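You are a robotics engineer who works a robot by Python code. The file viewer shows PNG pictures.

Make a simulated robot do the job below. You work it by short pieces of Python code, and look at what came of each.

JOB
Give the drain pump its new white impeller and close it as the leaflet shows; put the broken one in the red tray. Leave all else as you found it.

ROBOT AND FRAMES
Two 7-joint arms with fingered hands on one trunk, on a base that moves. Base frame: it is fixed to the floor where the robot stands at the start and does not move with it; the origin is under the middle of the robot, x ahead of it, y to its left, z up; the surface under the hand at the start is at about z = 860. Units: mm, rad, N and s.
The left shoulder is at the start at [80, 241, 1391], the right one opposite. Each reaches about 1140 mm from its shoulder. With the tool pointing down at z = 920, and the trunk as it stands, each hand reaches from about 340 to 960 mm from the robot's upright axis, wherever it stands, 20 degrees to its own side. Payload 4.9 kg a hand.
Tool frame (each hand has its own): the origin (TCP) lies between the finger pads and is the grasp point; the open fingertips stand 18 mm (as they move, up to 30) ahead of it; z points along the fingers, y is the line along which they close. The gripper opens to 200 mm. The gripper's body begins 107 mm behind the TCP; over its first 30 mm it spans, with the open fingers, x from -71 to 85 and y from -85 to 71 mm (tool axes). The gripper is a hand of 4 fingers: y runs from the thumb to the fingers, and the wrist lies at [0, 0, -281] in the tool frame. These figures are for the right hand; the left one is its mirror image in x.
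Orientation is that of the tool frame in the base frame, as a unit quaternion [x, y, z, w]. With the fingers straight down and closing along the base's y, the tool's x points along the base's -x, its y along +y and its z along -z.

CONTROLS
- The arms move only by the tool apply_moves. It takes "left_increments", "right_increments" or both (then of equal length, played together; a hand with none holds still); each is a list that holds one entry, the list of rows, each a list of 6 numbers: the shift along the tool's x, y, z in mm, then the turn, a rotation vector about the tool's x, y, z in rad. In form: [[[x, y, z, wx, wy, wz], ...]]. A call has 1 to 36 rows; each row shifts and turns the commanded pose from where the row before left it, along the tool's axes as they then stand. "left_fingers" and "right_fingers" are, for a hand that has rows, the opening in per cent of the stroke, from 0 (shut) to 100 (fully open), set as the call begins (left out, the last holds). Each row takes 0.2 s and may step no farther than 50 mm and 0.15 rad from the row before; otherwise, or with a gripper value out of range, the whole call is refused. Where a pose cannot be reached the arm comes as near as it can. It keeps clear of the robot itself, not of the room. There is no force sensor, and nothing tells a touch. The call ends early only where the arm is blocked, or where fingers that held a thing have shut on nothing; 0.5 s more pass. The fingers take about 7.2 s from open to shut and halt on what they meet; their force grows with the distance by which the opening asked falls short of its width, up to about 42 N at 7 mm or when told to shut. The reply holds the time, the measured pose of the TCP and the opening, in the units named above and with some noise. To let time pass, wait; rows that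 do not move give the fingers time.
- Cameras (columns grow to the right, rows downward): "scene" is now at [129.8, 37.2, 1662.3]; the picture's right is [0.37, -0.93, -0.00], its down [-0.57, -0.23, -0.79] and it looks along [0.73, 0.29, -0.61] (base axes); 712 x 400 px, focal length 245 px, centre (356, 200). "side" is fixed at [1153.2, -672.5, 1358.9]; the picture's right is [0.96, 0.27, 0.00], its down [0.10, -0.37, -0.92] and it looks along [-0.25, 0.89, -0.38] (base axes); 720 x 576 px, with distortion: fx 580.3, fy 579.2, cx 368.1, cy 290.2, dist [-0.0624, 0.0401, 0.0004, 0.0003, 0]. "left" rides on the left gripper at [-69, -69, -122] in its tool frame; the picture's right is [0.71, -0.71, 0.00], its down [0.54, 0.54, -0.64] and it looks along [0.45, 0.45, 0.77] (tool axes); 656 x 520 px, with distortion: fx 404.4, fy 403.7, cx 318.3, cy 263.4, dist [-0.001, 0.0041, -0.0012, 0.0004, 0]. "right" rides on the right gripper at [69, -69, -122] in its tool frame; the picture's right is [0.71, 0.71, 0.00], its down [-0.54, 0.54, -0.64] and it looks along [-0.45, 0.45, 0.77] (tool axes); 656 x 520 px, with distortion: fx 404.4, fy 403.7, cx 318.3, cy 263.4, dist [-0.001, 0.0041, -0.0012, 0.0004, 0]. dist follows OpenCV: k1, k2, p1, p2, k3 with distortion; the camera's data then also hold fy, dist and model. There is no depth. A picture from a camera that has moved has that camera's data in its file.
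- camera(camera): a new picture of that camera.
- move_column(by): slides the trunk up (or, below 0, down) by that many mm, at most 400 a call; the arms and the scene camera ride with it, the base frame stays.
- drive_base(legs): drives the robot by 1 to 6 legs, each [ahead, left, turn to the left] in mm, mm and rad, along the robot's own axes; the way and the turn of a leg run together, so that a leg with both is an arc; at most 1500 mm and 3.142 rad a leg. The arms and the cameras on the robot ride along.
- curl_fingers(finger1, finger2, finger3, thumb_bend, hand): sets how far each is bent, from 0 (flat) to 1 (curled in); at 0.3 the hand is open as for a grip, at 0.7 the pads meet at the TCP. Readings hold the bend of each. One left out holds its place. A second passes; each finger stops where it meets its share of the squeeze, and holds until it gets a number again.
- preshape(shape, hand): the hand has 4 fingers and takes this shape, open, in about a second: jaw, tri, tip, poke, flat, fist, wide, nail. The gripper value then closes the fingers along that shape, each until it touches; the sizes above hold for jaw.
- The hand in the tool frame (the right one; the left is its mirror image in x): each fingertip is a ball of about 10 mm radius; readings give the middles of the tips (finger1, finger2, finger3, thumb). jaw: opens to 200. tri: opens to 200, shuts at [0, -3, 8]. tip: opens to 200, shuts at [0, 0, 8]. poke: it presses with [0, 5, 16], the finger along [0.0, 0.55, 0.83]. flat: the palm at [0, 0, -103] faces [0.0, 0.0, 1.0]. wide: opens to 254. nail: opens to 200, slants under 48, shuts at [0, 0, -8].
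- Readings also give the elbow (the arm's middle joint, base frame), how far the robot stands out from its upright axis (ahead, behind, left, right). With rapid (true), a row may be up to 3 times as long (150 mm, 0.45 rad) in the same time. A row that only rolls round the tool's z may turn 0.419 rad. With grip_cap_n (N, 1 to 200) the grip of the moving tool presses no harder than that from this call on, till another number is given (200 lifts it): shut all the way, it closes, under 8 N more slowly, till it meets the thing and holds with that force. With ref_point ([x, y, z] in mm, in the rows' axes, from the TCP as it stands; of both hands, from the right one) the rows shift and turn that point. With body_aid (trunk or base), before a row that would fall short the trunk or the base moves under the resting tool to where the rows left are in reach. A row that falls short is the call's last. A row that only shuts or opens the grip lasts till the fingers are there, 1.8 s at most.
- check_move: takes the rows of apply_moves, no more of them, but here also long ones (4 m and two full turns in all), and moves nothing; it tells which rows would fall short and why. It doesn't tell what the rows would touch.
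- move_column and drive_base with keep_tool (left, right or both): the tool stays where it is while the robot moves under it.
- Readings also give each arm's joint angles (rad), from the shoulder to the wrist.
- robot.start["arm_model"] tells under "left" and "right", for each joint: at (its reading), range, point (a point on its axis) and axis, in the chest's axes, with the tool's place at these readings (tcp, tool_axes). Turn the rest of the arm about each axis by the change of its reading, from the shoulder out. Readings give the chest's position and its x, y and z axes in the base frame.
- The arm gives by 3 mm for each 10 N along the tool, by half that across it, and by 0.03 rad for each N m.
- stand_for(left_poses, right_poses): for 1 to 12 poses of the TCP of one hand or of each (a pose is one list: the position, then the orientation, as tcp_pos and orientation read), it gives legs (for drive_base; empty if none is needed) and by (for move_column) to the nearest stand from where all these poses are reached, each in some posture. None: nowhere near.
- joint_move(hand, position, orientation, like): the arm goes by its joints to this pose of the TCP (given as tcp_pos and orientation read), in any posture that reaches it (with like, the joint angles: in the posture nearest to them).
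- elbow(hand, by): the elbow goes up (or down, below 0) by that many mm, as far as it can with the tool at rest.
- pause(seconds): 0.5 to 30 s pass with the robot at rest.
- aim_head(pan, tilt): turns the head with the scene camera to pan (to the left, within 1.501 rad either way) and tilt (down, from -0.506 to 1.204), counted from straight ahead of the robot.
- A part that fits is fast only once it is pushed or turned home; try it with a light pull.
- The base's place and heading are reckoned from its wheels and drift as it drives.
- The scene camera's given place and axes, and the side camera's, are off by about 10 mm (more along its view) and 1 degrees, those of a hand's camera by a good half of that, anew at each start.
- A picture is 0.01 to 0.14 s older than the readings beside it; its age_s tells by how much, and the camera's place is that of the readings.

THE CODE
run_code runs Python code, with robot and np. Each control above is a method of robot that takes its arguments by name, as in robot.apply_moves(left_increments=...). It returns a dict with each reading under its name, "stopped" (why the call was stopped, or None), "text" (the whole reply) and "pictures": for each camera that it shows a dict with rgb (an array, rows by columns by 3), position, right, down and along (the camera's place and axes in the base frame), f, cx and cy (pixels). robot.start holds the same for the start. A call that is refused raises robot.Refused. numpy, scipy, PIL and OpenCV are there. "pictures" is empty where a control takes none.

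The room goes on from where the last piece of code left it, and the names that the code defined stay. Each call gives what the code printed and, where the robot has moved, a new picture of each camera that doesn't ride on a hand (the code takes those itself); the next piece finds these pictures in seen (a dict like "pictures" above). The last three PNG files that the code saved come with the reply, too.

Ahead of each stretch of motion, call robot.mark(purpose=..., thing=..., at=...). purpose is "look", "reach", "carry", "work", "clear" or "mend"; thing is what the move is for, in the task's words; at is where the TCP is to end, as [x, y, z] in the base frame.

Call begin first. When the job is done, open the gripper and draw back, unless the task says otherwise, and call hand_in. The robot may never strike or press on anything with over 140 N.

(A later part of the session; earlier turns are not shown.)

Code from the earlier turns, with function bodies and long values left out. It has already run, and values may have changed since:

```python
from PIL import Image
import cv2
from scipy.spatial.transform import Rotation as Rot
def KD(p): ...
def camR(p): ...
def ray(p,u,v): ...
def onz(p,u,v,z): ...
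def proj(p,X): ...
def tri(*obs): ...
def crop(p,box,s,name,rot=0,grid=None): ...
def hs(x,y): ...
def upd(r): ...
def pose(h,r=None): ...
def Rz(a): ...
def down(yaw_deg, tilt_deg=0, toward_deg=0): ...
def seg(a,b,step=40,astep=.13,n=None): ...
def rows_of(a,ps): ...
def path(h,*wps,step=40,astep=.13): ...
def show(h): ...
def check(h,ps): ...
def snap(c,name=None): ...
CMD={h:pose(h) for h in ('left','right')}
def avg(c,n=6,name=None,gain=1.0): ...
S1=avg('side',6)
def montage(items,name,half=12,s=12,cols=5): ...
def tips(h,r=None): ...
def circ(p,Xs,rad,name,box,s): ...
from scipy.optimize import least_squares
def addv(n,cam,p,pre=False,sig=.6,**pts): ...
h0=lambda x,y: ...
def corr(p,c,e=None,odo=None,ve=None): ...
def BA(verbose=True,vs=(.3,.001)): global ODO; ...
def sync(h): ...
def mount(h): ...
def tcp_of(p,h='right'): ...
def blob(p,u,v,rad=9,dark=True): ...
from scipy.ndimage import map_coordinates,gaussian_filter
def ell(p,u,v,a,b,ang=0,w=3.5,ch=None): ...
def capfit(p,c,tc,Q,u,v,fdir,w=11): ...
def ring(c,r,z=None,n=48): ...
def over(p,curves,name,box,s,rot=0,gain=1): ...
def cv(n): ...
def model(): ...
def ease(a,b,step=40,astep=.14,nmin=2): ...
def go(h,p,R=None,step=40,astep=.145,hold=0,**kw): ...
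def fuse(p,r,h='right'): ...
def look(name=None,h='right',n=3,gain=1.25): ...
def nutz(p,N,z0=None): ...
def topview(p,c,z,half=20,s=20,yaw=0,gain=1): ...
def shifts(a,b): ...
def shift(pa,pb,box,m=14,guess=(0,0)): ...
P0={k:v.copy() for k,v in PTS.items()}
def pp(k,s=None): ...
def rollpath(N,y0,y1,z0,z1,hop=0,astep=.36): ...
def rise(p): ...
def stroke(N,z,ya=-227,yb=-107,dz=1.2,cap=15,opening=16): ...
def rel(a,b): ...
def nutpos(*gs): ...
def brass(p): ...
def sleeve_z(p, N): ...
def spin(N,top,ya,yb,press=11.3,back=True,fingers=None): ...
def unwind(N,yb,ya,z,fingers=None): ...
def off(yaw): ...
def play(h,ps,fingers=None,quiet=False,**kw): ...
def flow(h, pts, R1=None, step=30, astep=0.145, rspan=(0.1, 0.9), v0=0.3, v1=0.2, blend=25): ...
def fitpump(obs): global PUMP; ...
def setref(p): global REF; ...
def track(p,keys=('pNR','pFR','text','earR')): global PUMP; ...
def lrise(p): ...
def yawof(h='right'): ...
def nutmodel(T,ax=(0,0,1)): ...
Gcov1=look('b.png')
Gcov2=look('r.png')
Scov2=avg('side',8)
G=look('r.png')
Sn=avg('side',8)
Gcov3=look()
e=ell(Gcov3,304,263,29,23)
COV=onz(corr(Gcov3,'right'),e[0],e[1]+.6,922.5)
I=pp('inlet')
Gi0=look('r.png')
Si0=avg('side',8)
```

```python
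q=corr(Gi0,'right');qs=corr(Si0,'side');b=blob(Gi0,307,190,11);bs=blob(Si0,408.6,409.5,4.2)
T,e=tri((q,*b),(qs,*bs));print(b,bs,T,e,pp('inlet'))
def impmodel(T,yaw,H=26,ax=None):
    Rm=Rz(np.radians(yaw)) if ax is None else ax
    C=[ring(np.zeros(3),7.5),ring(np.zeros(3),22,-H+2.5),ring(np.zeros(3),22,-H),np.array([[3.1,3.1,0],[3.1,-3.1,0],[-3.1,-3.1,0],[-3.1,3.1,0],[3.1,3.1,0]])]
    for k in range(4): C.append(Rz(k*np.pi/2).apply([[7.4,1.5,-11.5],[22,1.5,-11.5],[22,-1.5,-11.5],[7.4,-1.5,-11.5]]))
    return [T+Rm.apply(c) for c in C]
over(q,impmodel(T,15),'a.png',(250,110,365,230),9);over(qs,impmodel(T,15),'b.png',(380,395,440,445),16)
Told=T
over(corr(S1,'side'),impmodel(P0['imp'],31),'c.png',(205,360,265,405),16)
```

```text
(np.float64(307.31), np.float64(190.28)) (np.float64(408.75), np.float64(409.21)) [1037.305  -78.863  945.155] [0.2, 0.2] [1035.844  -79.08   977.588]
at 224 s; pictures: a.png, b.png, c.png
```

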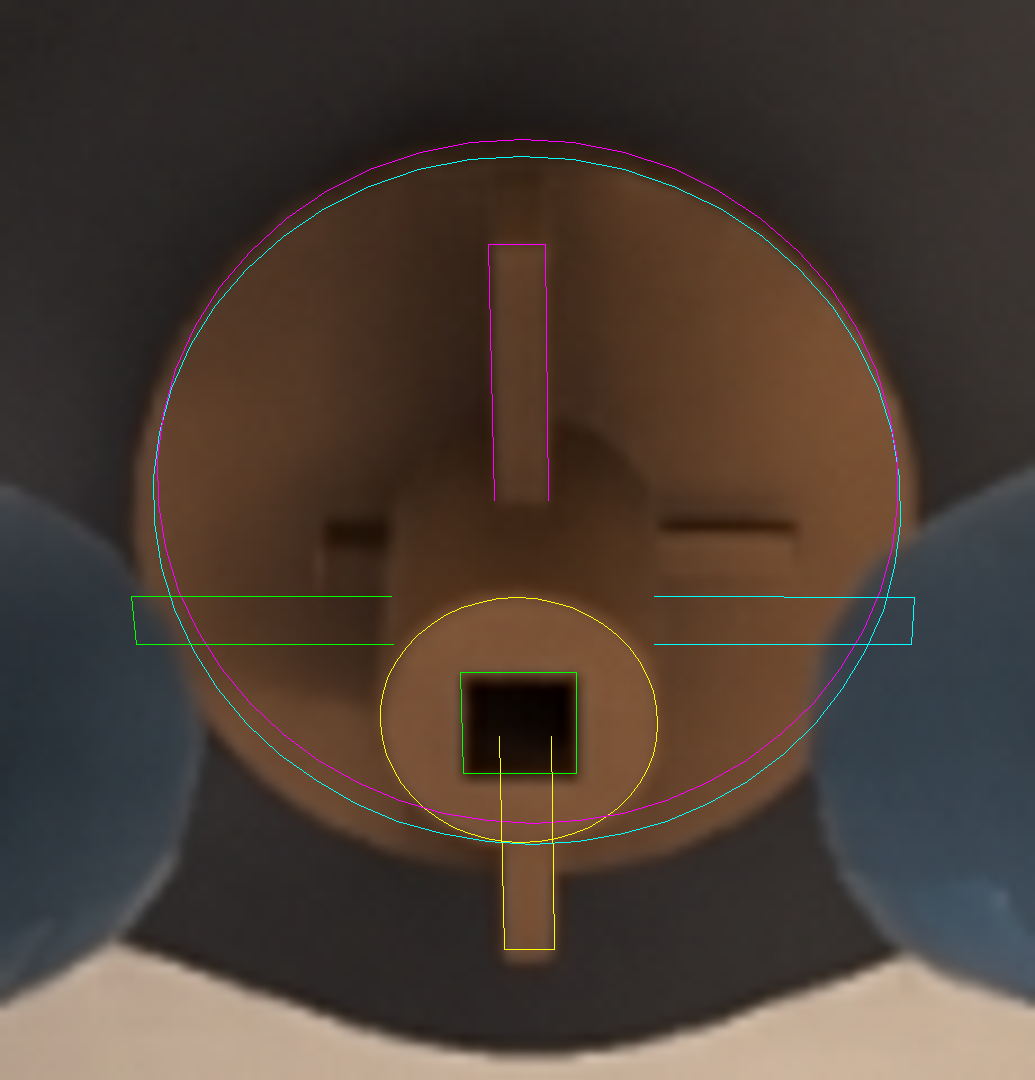

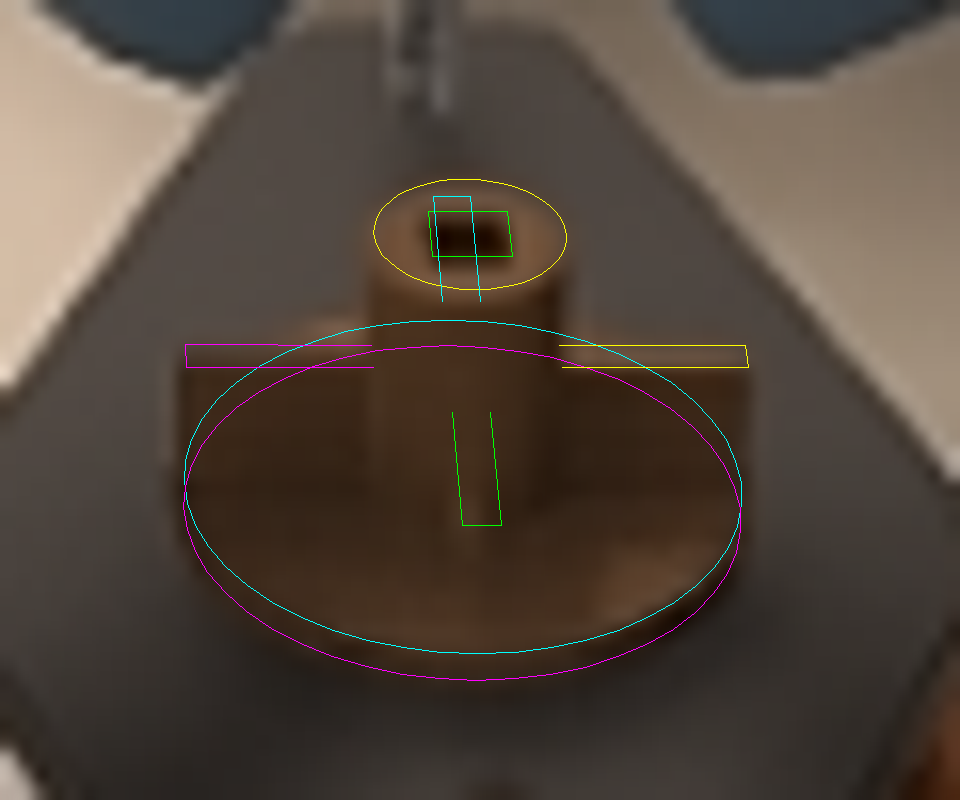

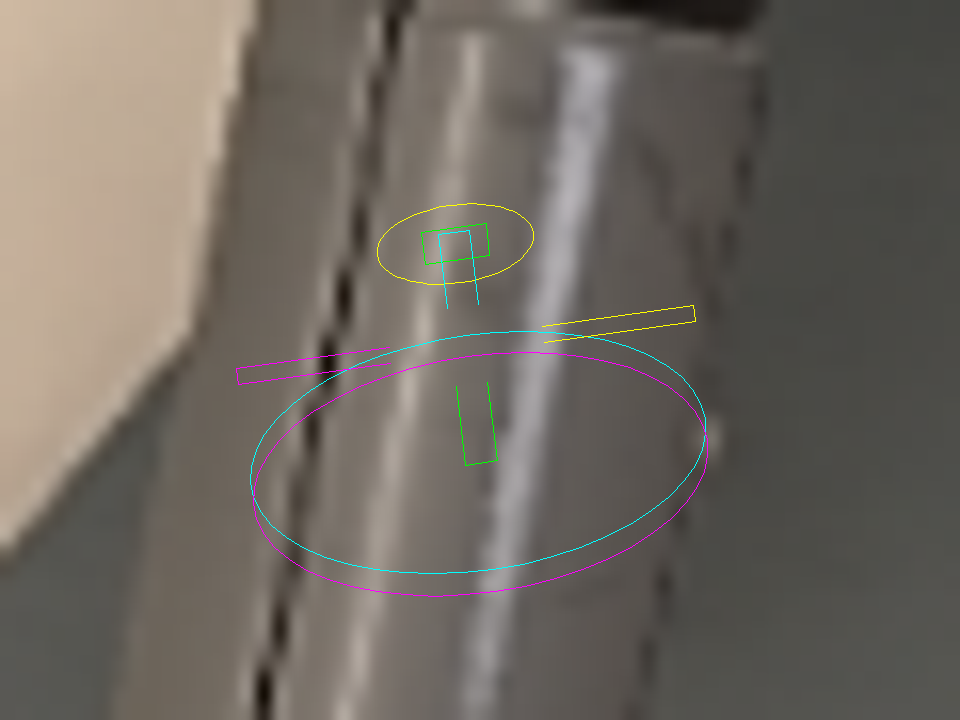

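```python
CMD['right']=(CMD['right'][0]+[.4,.2,1.8],CMD['right'][1])
go('right',[1037,-79,946],step=14,quiet=True,fingers=15)
Gi1=look();print(onz(corr(Gi1,'right'),*blob(Gi1,307,255,13),945.2))
play('right',[CMD['right']],fingers=0,grip_cap_n=20)
Gi2=look('b.png');print(Gi2['tips'],blob(Gi2,307,255,13));Si2=avg('side',8)
robot.mark(purpose='work',thing='broken impeller',at=[1037,-79,975])
go('right',[1037,-79,953],step=2.5)
Gi3=look('r.png');print(Gi3['tips'],blob(Gi3,307,255,13));Si3=avg('side',8)
print([shift(Si2,Si3,REF[2][k],5) for k in ('pNR','pFR')],shift(Si2,Si3,(404,405,414,413),8))
crop(Si3,(350,370,480,520),6,'a.png',grid=10)
```

```text
tcp [1037.01  -79.88  946.08] err [ 0.01 -0.88  0.08] rerr [ 2.1  0.5 -1.1]
[1036.822  -79.334  945.2  ]
right t 226.7 pos [1035.7  -80.6  945.7] err [-1.3 -1.6 -0.3] rerr [ 0.002  0.001 -0.002] w 9.3 q [0.222, 1.101, -1.073, 1.011, 0.909, -1.686, -0.419]
tcp [1036.64  -80.26  945.61] err [-0.36 -1.26 -0.39] rerr [ 2.   0.7 -2. ]
[[ 14.2  -0.2   8.2]
 [  0.6  16.4   7.1]
 [-14.8  -0.2   8.1]
 [  0.1 -13.7   8. ]] (np.float64(307.85), np.float64(258.99))
right t 227.8 pos [1034.6  -80.6  951.3] err [-2.4 -1.6 -1.7] rerr [ 0.001  0.002 -0.002] w 9.0 q [0.222, 1.107, -1.07, 1.014, 0.911, -1.696, -0.417]
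tcp [1035.32  -79.5   950.89] err [-1.68 -0.5  -2.11] rerr [ 1.4  2.6 -2.2]
[[ 13.6   0.3   6.3]
 [  0.6  16.4   7.1]
 [-14.8  -0.2   8.1]
 [  0.1 -13.7   8. ]] (np.float64(308.04), np.float64(259.51))
[(array([ 0.02, -0.02]), 1.0), (array([ 0.13, -0.03]), 0.998)] (array([ 0.22, -4.07]), 0.852)
at 228 s; pictures: scene, side, b.png, r.png, a.png
```

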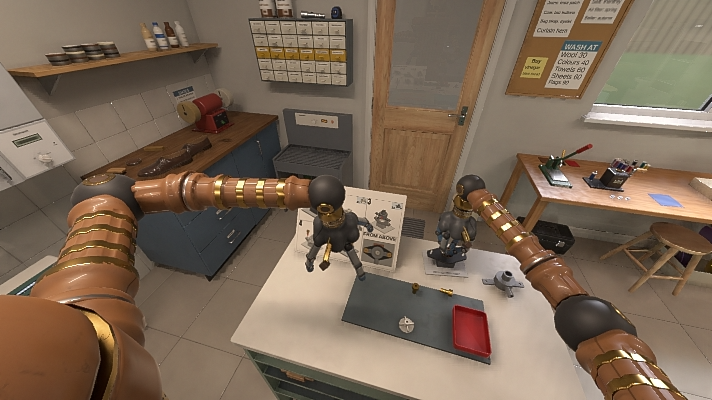

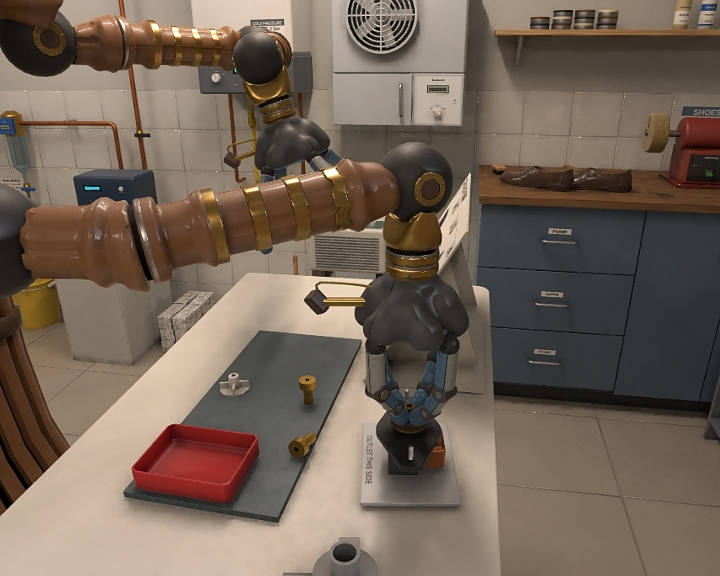

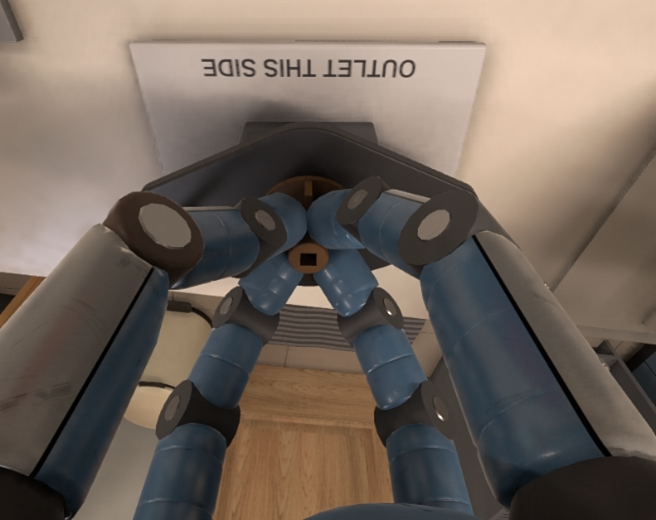

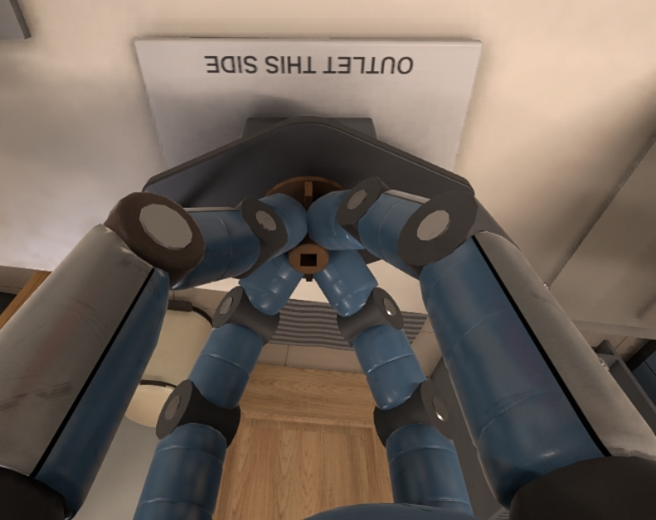

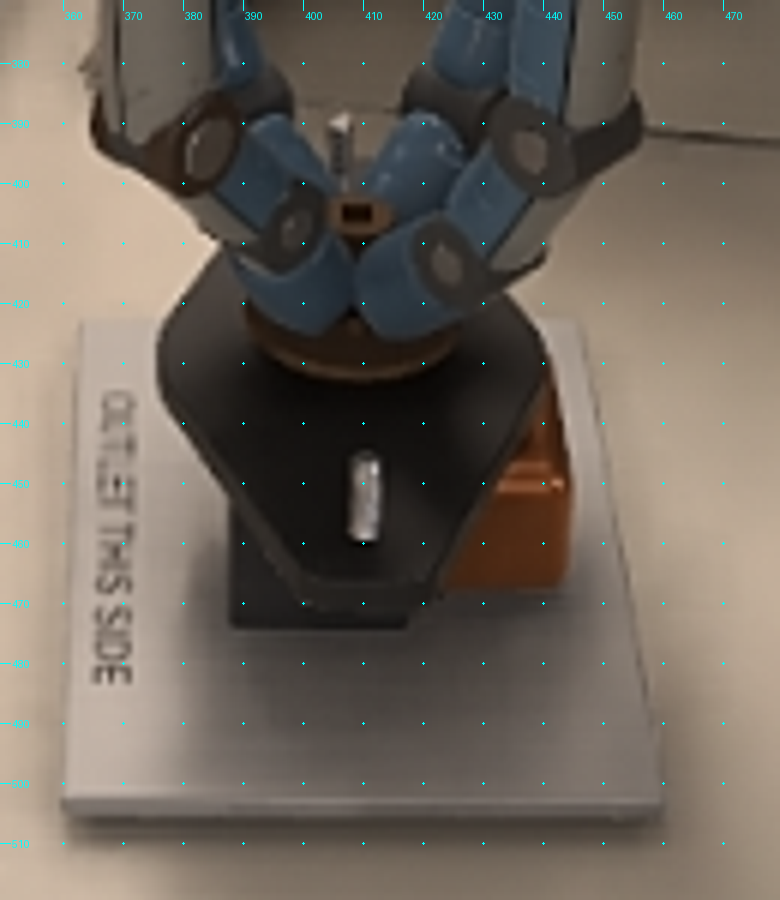

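```python
c4=[tri((cv('R0'),*a),(cv('S'),*b))[0] for a,b in [((403,141),(134,470)),((485,215),(170,424)),((372,297),(257,436)),((297,246),(231,486))]];print(c4);TR=np.mean(c4,0);print(TR)
robot.mark(purpose='carry',thing='broken impeller',at=[float(TR[0]),float(TR[1]),897])
play('right',flow('right',[[1037,-79,985],[TR[0]+30,TR[1]+10,960],[TR[0],TR[1],935],[TR[0],TR[1],900]],step=26,blend=10,v0=.2,v1=.15)+[(np.array([TR[0],TR[1],z]),CMD['right'][1]) for z in (897.5,896)])
g=look('r.png');print(g['tips'],blob(g,307,258,13))
```

```text
[array([ 732.774, -224.46 ,  897.293]), array([ 723.599, -132.073,  899.036]), array([ 846.399, -122.405,  896.82 ]), array([ 854.983, -211.103,  891.743])]
[ 789.439 -172.51   896.223]
right t 232.1 pos [ 789.1 -172.4  897.9] err [-0.339  0.11   1.9  ] rerr [ 0.003 -0.003 -0.005] w 9.3 q [0.888, 0.99, -1.634, 1.927, 1.0, -1.707, -0.028]
tcp [ 789.5  -171.6   896.89] err [0.07 0.91 0.89] rerr [ 3.2 -3.1 -3.4]
[[ 13.6   0.3   6.3]
 [  0.3  15.9   8.3]
 [-14.8  -0.2   8.1]
 [  0.1 -13.7   8. ]] (np.float64(308.6), np.float64(260.76))
at 232 s; pictures: scene, side, r.png
```

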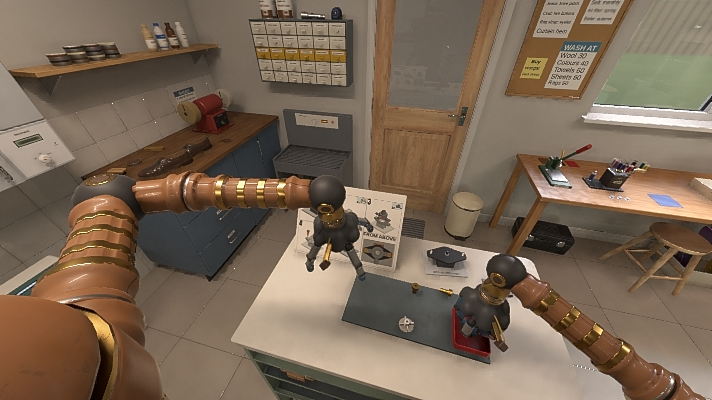

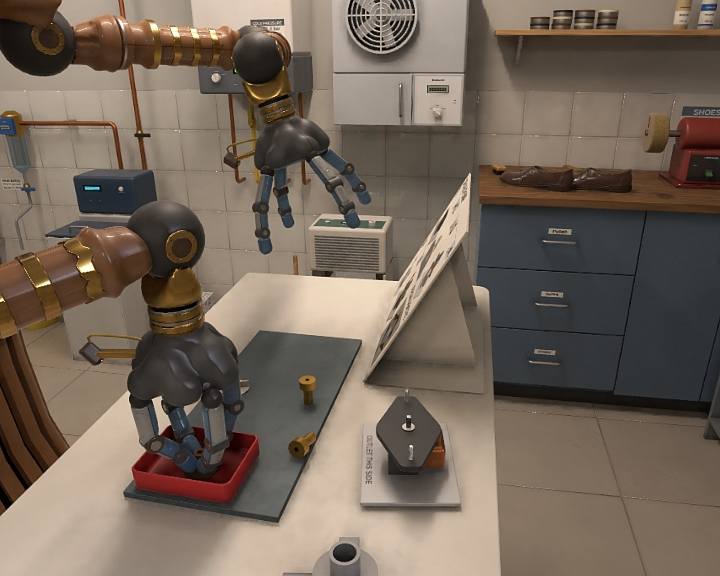

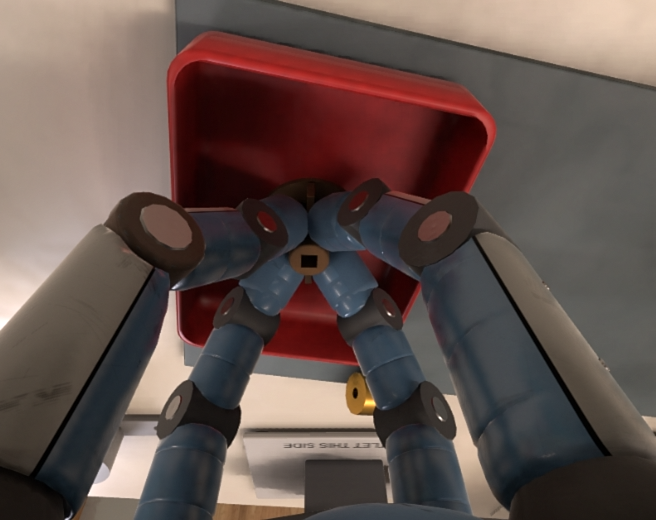

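```python
robot.mark(purpose='clear',thing='broken impeller',at=[float(TR[0]),float(TR[1]),940])
play('right',[CMD['right']],fingers=15,quiet=True)
W=P0['imp'];robot.mark(purpose='reach',thing='new white impeller',at=[float(W[0]),float(W[1]),894])
play('right',flow('right',[[TR[0],TR[1],948],[W[0],W[1],945],[W[0],W[1],925]],down(-14),step=28,blend=25),fingers=18)
Gw=look('r.png');Sw=avg('side',10)
def impmodel(T,yaw,H=25.7,ax=None):
    Rm=Rz(np.radians(yaw)) if ax is None else ax
    C=[ring(np.zeros(3),7.5),ring(np.zeros(3),23,-H+2.5),ring(np.zeros(3),23,-H),np.array([[3.1,3.1,0],[3.1,-3.1,0],[-3.1,-3.1,0],[-3.1,3.1,0],[3.1,3.1,0]])]
    for k in range(4): C.append(Rz(k*np.pi/2).apply([[7.4,1.5,-11.3],[22.5,1.5,-11.3],[22.5,-1.5,-11.3],[7.4,-1.5,-11.3]]))
    return [T+Rm.apply(c) for c in C]
q=corr(Gw,'right');b=blob(Gw,*proj(q,W)[0],12);Tw=onz(q,*b,893.6);print(b,Tw)
over(q,impmodel(Tw,31),'a.png',(240,130,375,265),7);crop(Sw,(370,380,450,475),11,'b.png',grid=10)
```

```text
right t 236.7 pos [741.5  15.3 924.6] err [ 0.855  2.135 -0.4  ] rerr [ 0.001 -0.004  0.004] w 35.9 q [0.483, 1.065, -1.613, 1.918, 1.072, -1.702, 0.082]
tcp [742.02  14.74 923.93] err [ 1.37  1.57 -1.07] rerr [-0.7 -4.4  2.2]
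(np.float64(311.39), np.float64(209.67)) [739.008  14.905 893.6  ]
at 237 s; pictures: scene, side, r.png, a.png, b.png
```

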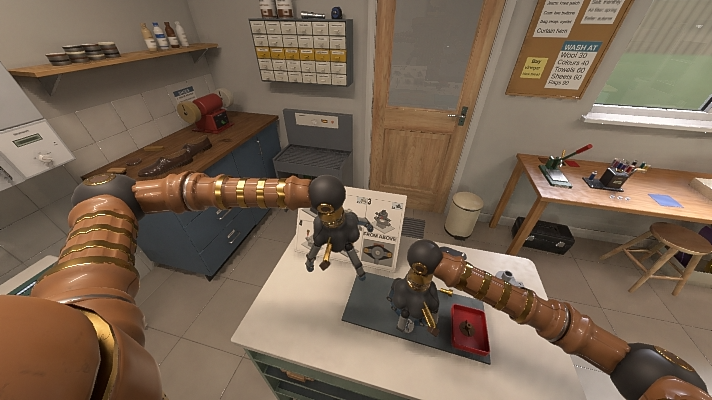

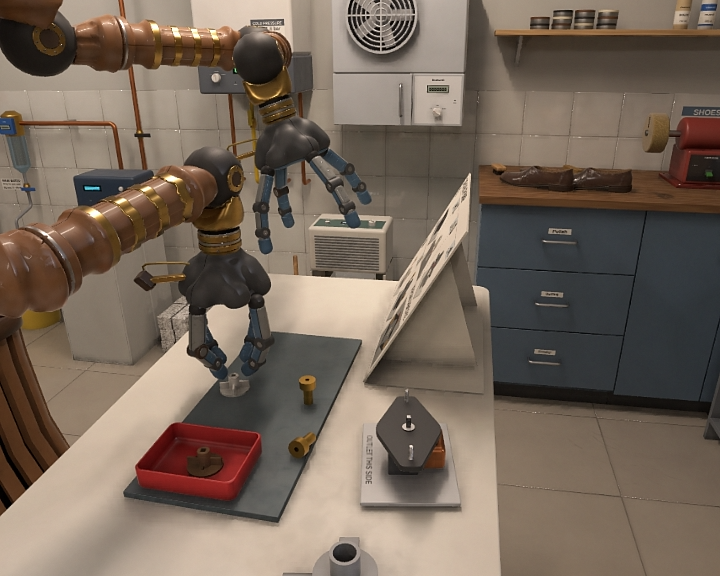

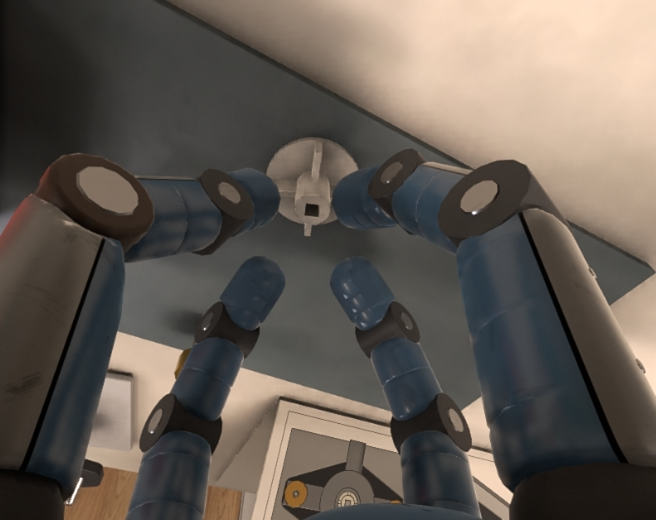

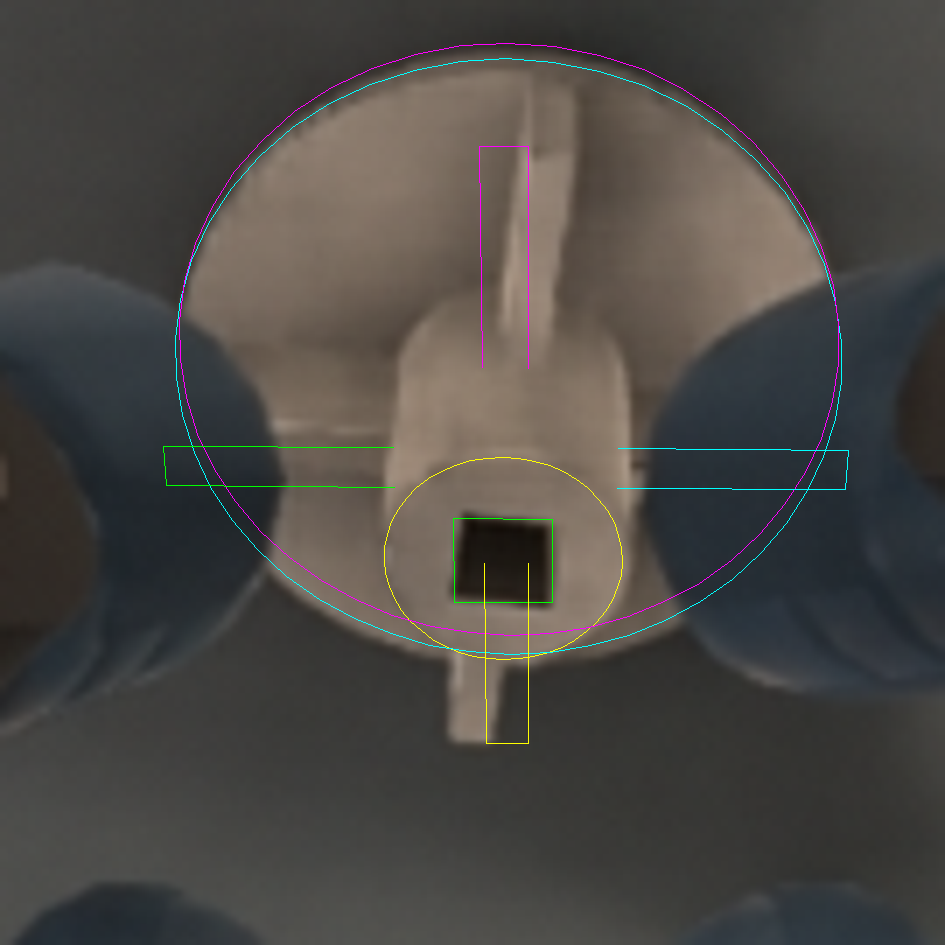

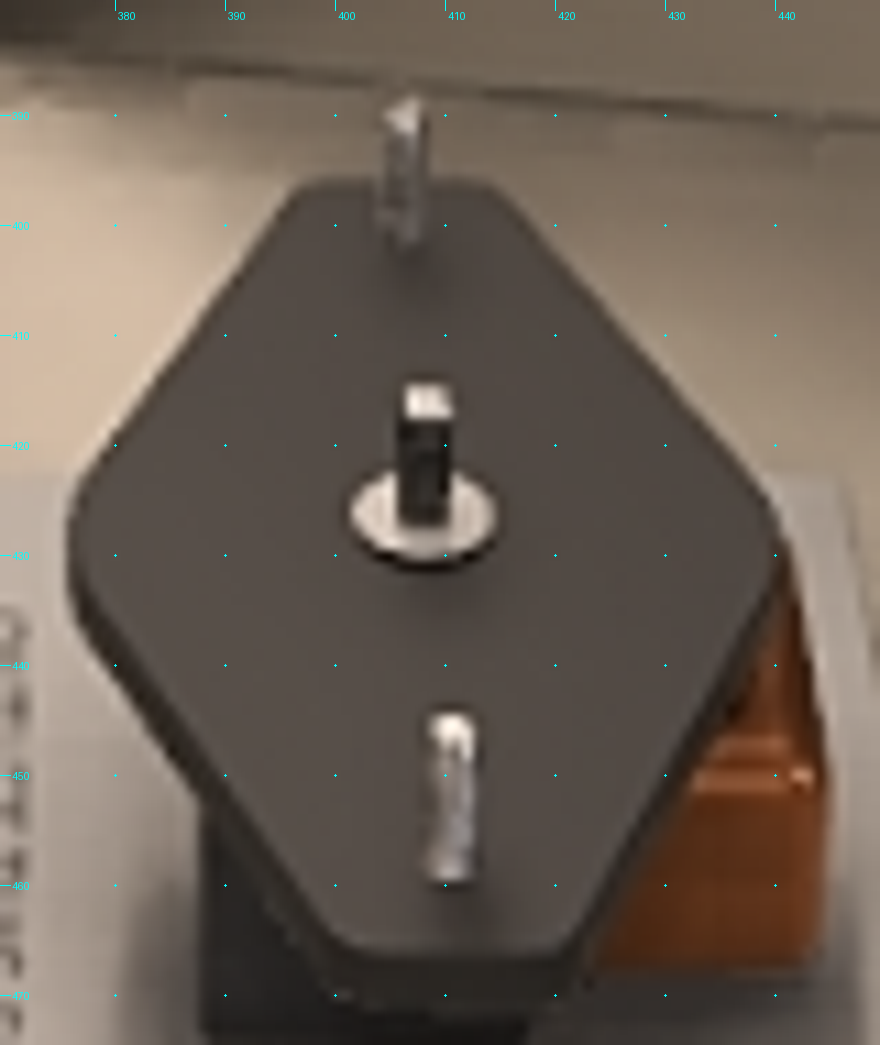

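```python
CMD['right']=(CMD['right'][0]+[.8,1.2,-.5],CMD['right'][1])
go('right',[739.5,14.6,894.2],down(-20.8),step=11,fingers=15,quiet=True)
Gw1=look();q=corr(Gw1,'right');b=blob(Gw1,307,257,13);Tw=onz(q,*b,893.6);print(b,Tw)
over(q,impmodel(Tw,24.2),'a.png',(240,160,375,295),7)
d=Tw[:2]-Gw1['tcp'][0][:2];print(d)
if np.linalg.norm(d)>1.2: play('right',[(CMD['right'][0]+[d[0],d[1],0],CMD['right'][1])],quiet=True)
play('right',[CMD['right']],fingers=0,grip_cap_n=20)
Gw2=look('r.png');print(Gw2['tips'],blob(Gw2,307,257,13))
montage([('old',Gi2,308,230),('new',Gw2,308,230)],'b.png',half=60,s=6,cols=2)
```

```text
tcp [739.1   14.06 892.69] err [-0.4  -0.54 -1.51] rerr [-0.7 -0.2 -1.3]
(np.float64(307.61), np.float64(259.56)) [739.017  14.812 893.6  ]
[-0.084  0.752]
right t 239.8 pos [739.   14.6 893.5] err [-0.5  0.  -0.7] rerr [ 0.     0.    -0.001] w 9.4 q [0.496, 1.021, -1.644, 1.892, 1.021, -1.676, 0.182]
tcp [739.12  14.58 893.06] err [-0.38 -0.02 -1.14] rerr [-0.7 -0.4 -1.1]
[[ 13.2  -0.5   7.3]
 [ -0.2  16.5   7.3]
 [-15.9  -0.4   7. ]
 [  0.2 -11.8   8.8]] (np.float64(307.67), np.float64(261.78))
at 240 s; pictures: scene, side, a.png, r.png, b.png
```

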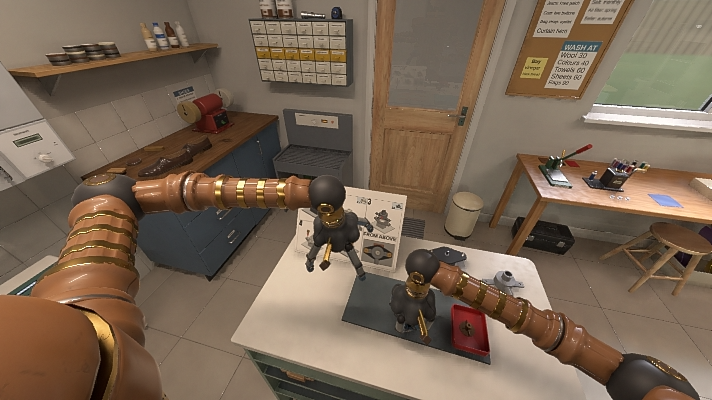

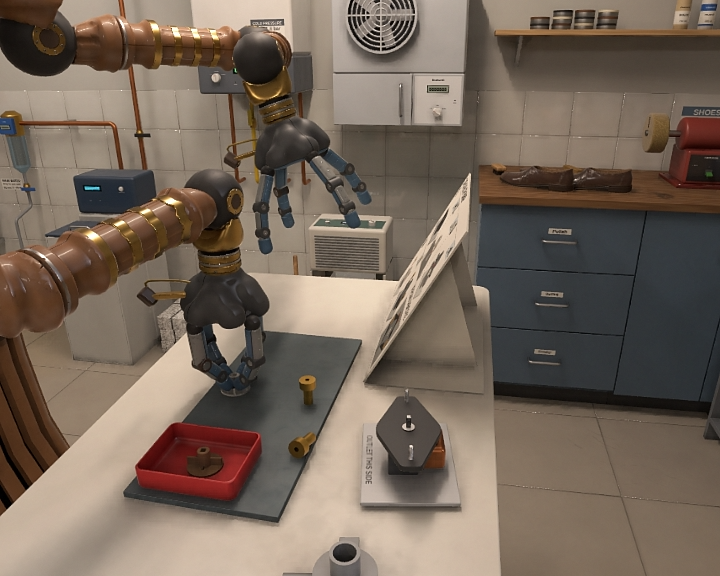

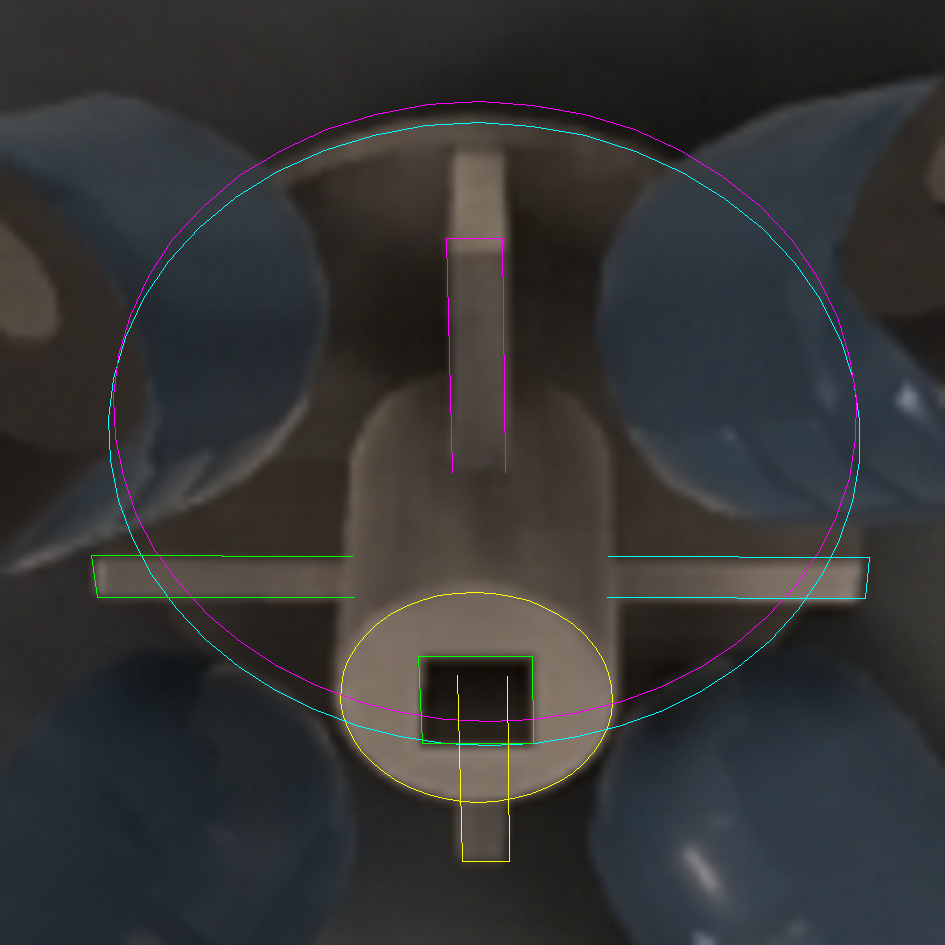

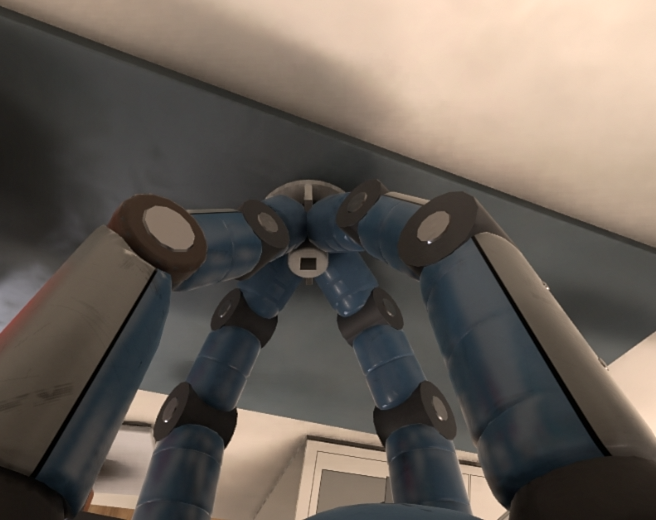

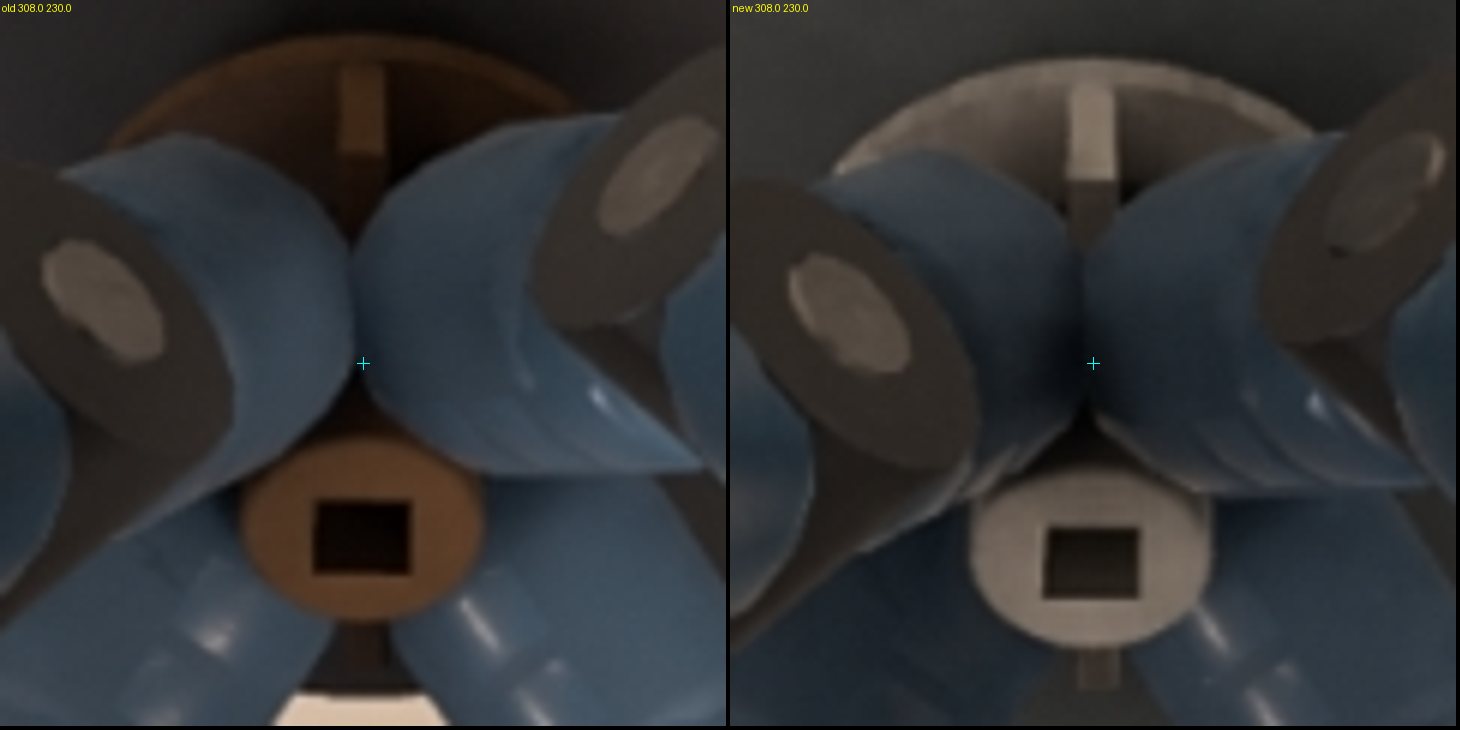

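```python
robot.mark(purpose='carry',thing='new white impeller',at=[1036.7,-79.8,945])
play('right',flow('right',[[739.5,14.6,950],[900,-35,978],[1036.7,-79.8,982],[1036.7,-79.8,967]],down(-30.1),step=28,blend=20,v0=.2,v1=.12))
Gx=look('r.png');Sx=avg('side',10);print(Gx['tips'],blob(Gx,307,260,13))
def regcam(ref,cur,patches,dof=(0,1,2,5)):
    # pose correction of the current hand picture that makes the pump look as in ref (pump frame = world frame of ref)
    qr,qc=corr(ref,'right'),corr(cur,'right');gr=gaussian_filter(ref['rgb'].astype(float).mean(2),1.);gc=gaussian_filter(cur['rgb'].astype(float).mean(2),1.);D=[]
    gr=np.log(gr+15);gc=np.log(gc+15);gr=gr-gaussian_filter(gr,6);gc=gc-gaussian_filter(gc,6)
    for bx,z in patches:
        V,U=np.mgrid[bx[1]:bx[3],bx[0]:bx[2]];K,Dd=KD(qr);x=cv2.undistortPoints(np.c_[U.ravel(),V.ravel()].astype(float)[:,None],K,Dd)[:,0]
        d=np.c_[x,np.ones(len(x))]@camR(qr).T;D.append((qr['position']+d*((z-qr['position'][2])/d[:,2])[:,None],gr[V,U].ravel()))
    a=cur['tcp'][0]
    def cam(s):
        R=Rot.from_rotvec(s[3:]);q=dict(qc);q.update(position=a+R.apply(qc['position']-a)+s[:3],**{k:R.apply(qc[k]) for k in('right','down','along')});return q
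    def f(s):
        q=cam(s);res=[]
        for X,v in D:
            uv=proj(q,X);w=map_coordinates(gc,[uv[:,1],uv[:,0]],order=1,mode='nearest');res.append(((w-w.mean())/w.std()-(v-v.mean())/v.std()))
        return np.r_[np.concatenate(res),s[:3]/1.,s[3:]/.001]
    s=least_squares(f,np.zeros(6)+1e-9,x_scale=[1,1,1,.003,.003,.003],jac=lambda s:np.array([(f(s+e)-f(s-e))/(2*e.sum()) for e in np.diag([.1,.1,.1,3e-4,3e-4,3e-4])]).T)
    print('reg',s.x[:3].round(2),(s.x[3:]*1000).round(1),'rms',np.sqrt((s.fun**2).mean()).round(2));return cam(s.x),s.x
PA=[((195,55,420,82),867.5),((122,34,150,60),867.5),((468,34,495,60),867.5),((170,150,215,180),916.5),((400,150,445,180),916.5),((290,118,330,134),912)]
qx,sx=regcam(Gi2,Gx,PA);q2=corr(Gi2,'right')
Rp=Rz(np.radians(15))
To=onz(q2,*blob(Gi2,307,258,13),945.2)
qs=corr(Sx,'side');a=Gx['tcp'][0];bs=blob(Sx,*proj(qs,a+[0,0,.5])[0],4.2);bo=blob(Si2,408.7,409.2,4.2)
Tn,e=tri((qx,*blob(Gx,307,260,13)),(qs,*bs));To2,e2=tri((q2,*blob(Gi2,307,258,13)),(qs,*bo));print(To,To2,e2,Tn,e,bs,bo,'delta pump frame',Rp.inv().apply(Tn-To2))
over(qx,impmodel(Tn,15),'a.png',(240,160,375,295),7);over(qs,impmodel(Tn,15)+[np.array([[*To2[:2],919],[*To2[:2],936]])],'b.png',(378,380,440,440),15)
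```

```text
right t 243.7 pos [1035.9  -81.7  965.6] err [-0.8 -1.9 -1.4] rerr [-0.003 -0.003  0.003] w 8.9 q [0.288, 1.26, -1.368, 1.04, 1.197, -1.574, -0.332]
tcp [1035.61  -81.34  965.68] err [-1.09 -1.54 -1.32] rerr [-1.9 -3.8  3.1]
[[ 13.1   1.    7.4]
 [  0.1  17.4   9.6]
 [-15.9  -0.4   7. ]
 [  0.2 -11.8   8.8]] (np.float64(308.16), np.float64(263.81))
reg [ 0.4  -0.75  0.53] [ 1.5 -3.5  1. ] rms 0.25
[1037.433  -79.242  945.2  ] [1037.637  -79.293  944.605] [0.3, 0.3] [1035.846  -82.     966.748] [2.3, 2.3] (np.float64(406.29), np.float64(396.98)) (np.float64(408.92), np.float64(409.86)) delta pump frame [-2.43  -2.151 22.143]
at 244 s; pictures: scene, side, r.png, a.png, b.png
```

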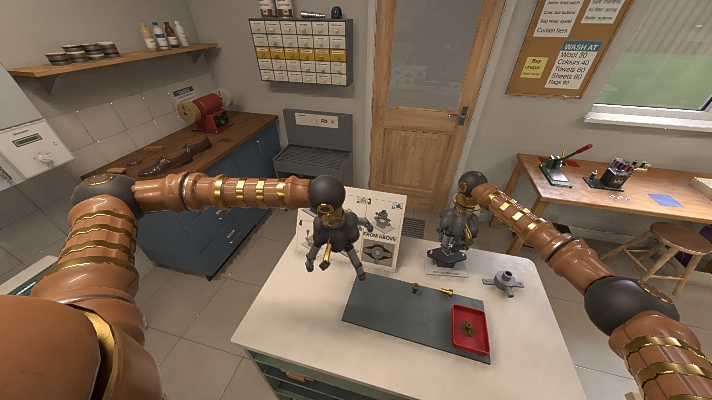

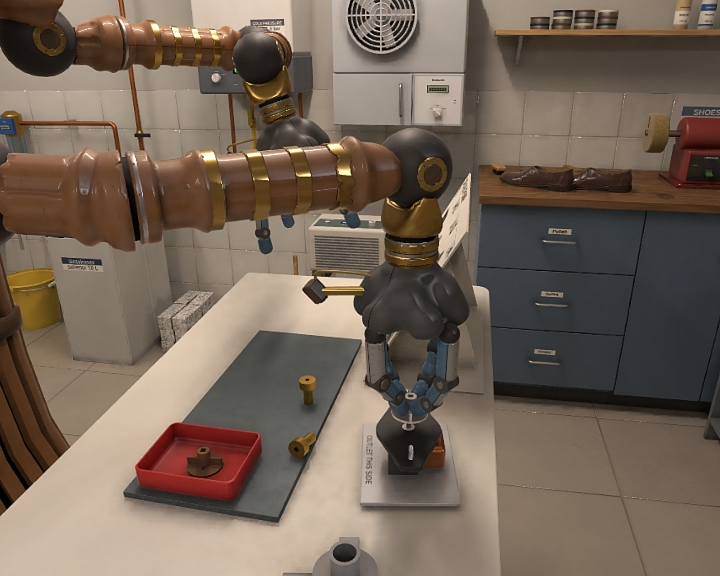

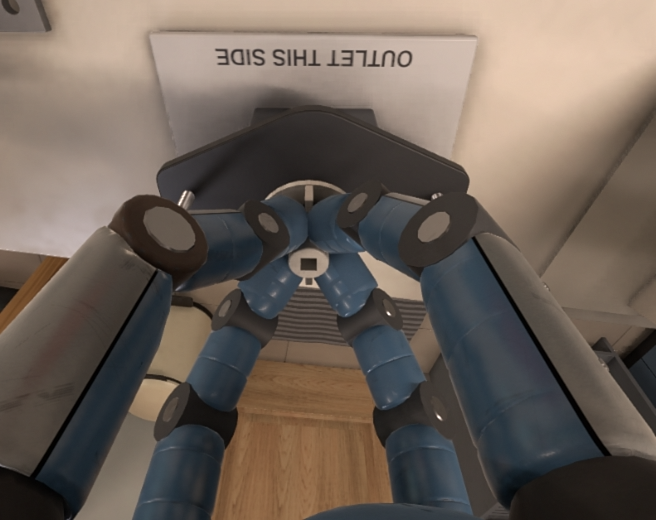

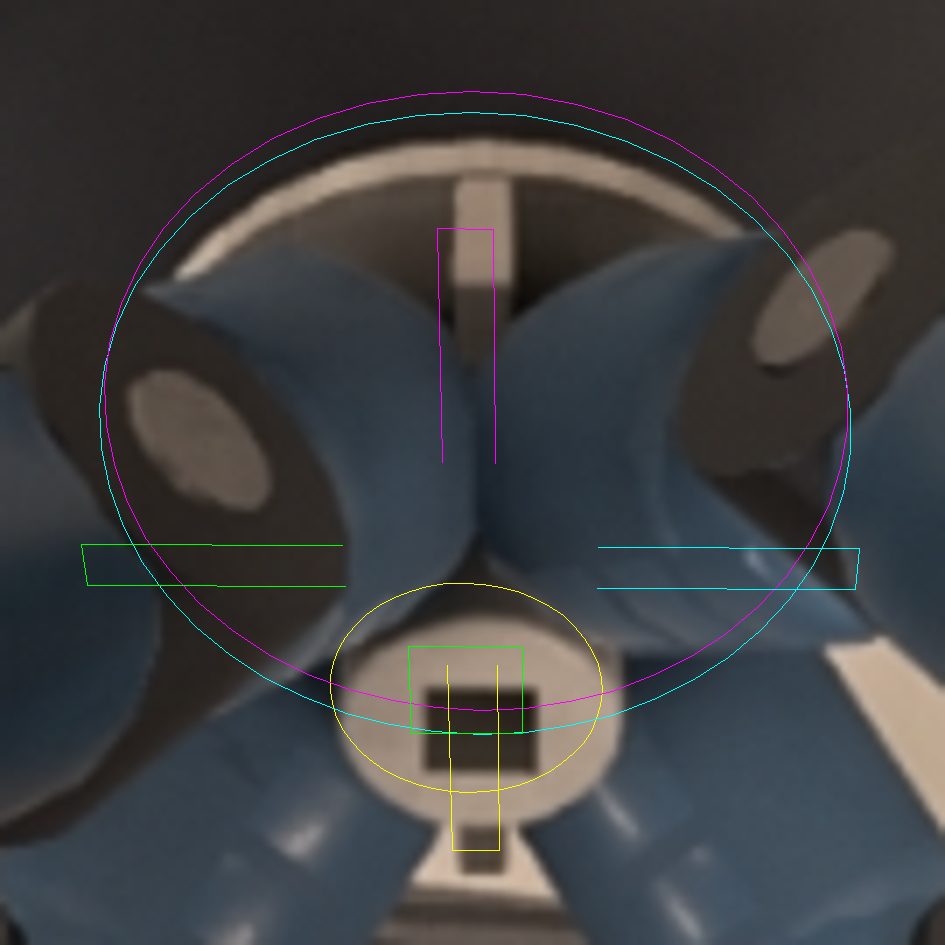

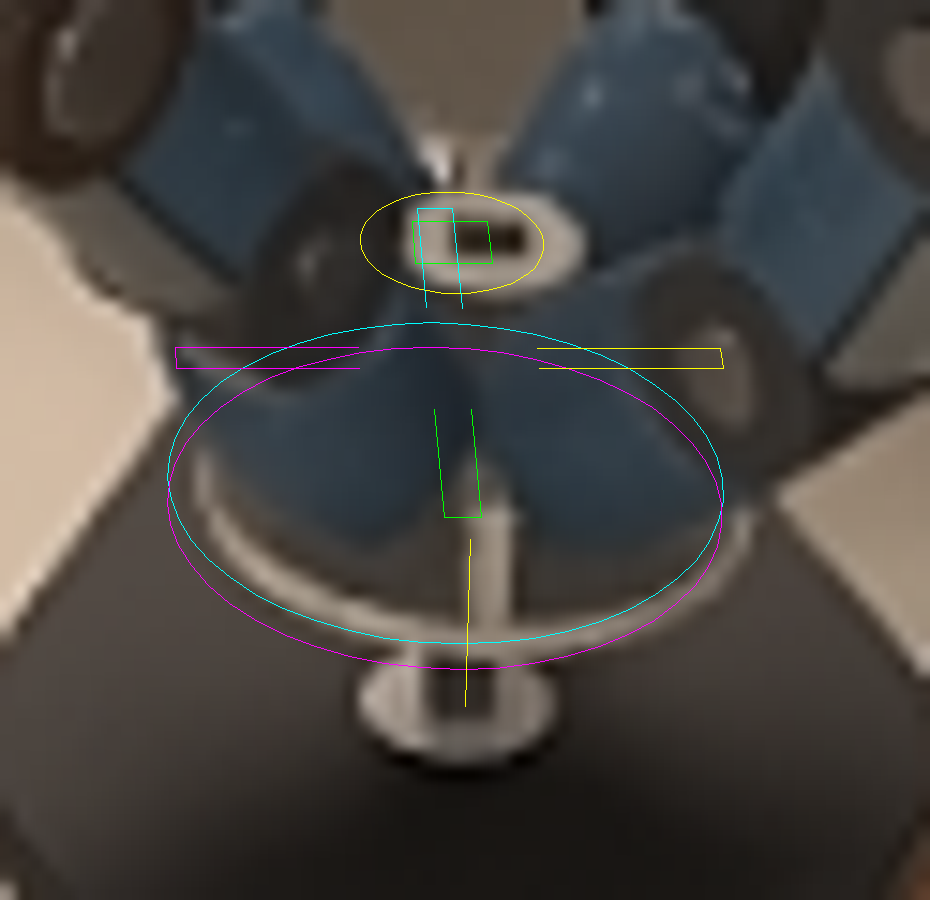

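```python
from scipy.ndimage import label,binary_dilation
def hole(p,u,v,rad=4,up=6):
    u0,v0=int(round(u))-rad-2,int(round(v))-rad-2;n=2*rad+5
    g=cv2.resize(p['rgb'][v0:v0+n,u0:u0+n,0].astype(np.float32),None,fx=up,fy=up,interpolation=cv2.INTER_LINEAR)
    i,j=int((u+.5-u0)*up),int((v+.5-v0)*up);lo=g[j-2:j+3,i-2:i+3].min();best=None
    for hi in np.arange(lo+8,255,2.):
        L,_=label(g<hi);m=L==L[j,i]
        if L[j,i]==0: continue
        if m[0].any() or m[-1].any() or m[:,0].any() or m[:,-1].any(): break
        best=hi
    L,_=label(g<lo+(best-lo)*.6);Y,X=np.nonzero(L==L[j,i]);return round(u0+(X.mean()+.5)/up-.5,2),round(v0+(Y.mean()+.5)/up-.5,2)
bs=hole(Sx,410,395.5);bo=hole(Si2,408.7,409.4);print(bs,bo,hole(Si0,408.7,409.4),hole(Si3,408.9,405))
bh=hole(Gx,308,263.8,14);bho=hole(Gi2,307.8,259,14);print(bh,bho)
Tn,e=tri((qx,*bh),(qs,*bs));To2,e2=tri((q2,*bho),(qs,*bo));print(To2,e2,Tn,e,'delta pump frame',Rp.inv().apply(Tn-To2))
A=over(qx,impmodel(Tn,15),None,(250,165,365,295),6.5);B=over(q2,impmodel(To2,15),None,(250,165,365,295),6.5,gain=1.8);Image.fromarray(np.hstack([A,B])).save('a.png')
over(qs,impmodel(Tn,15)+[np.array([[*To2[:2],919],[*To2[:2],936]]),ring(To2,8,919)],'b.png',(378,380,440,440),15)
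```

```text
(np.float64(410.05), np.float64(395.38)) (np.float64(408.84), np.float64(409.19)) (np.float64(408.69), np.float64(409.58)) (np.float64(409.01), np.float64(405.13))
(np.float64(308.19), np.float64(263.78)) (np.float64(307.81), np.float64(258.98))
[1037.328  -79.282  945.332] [0.0, 0.0] [1038.527  -80.471  966.617] [0.0, 0.0] delta pump frame [ 0.851 -1.459 21.285]
at 244 s; pictures: a.png, b.png
```

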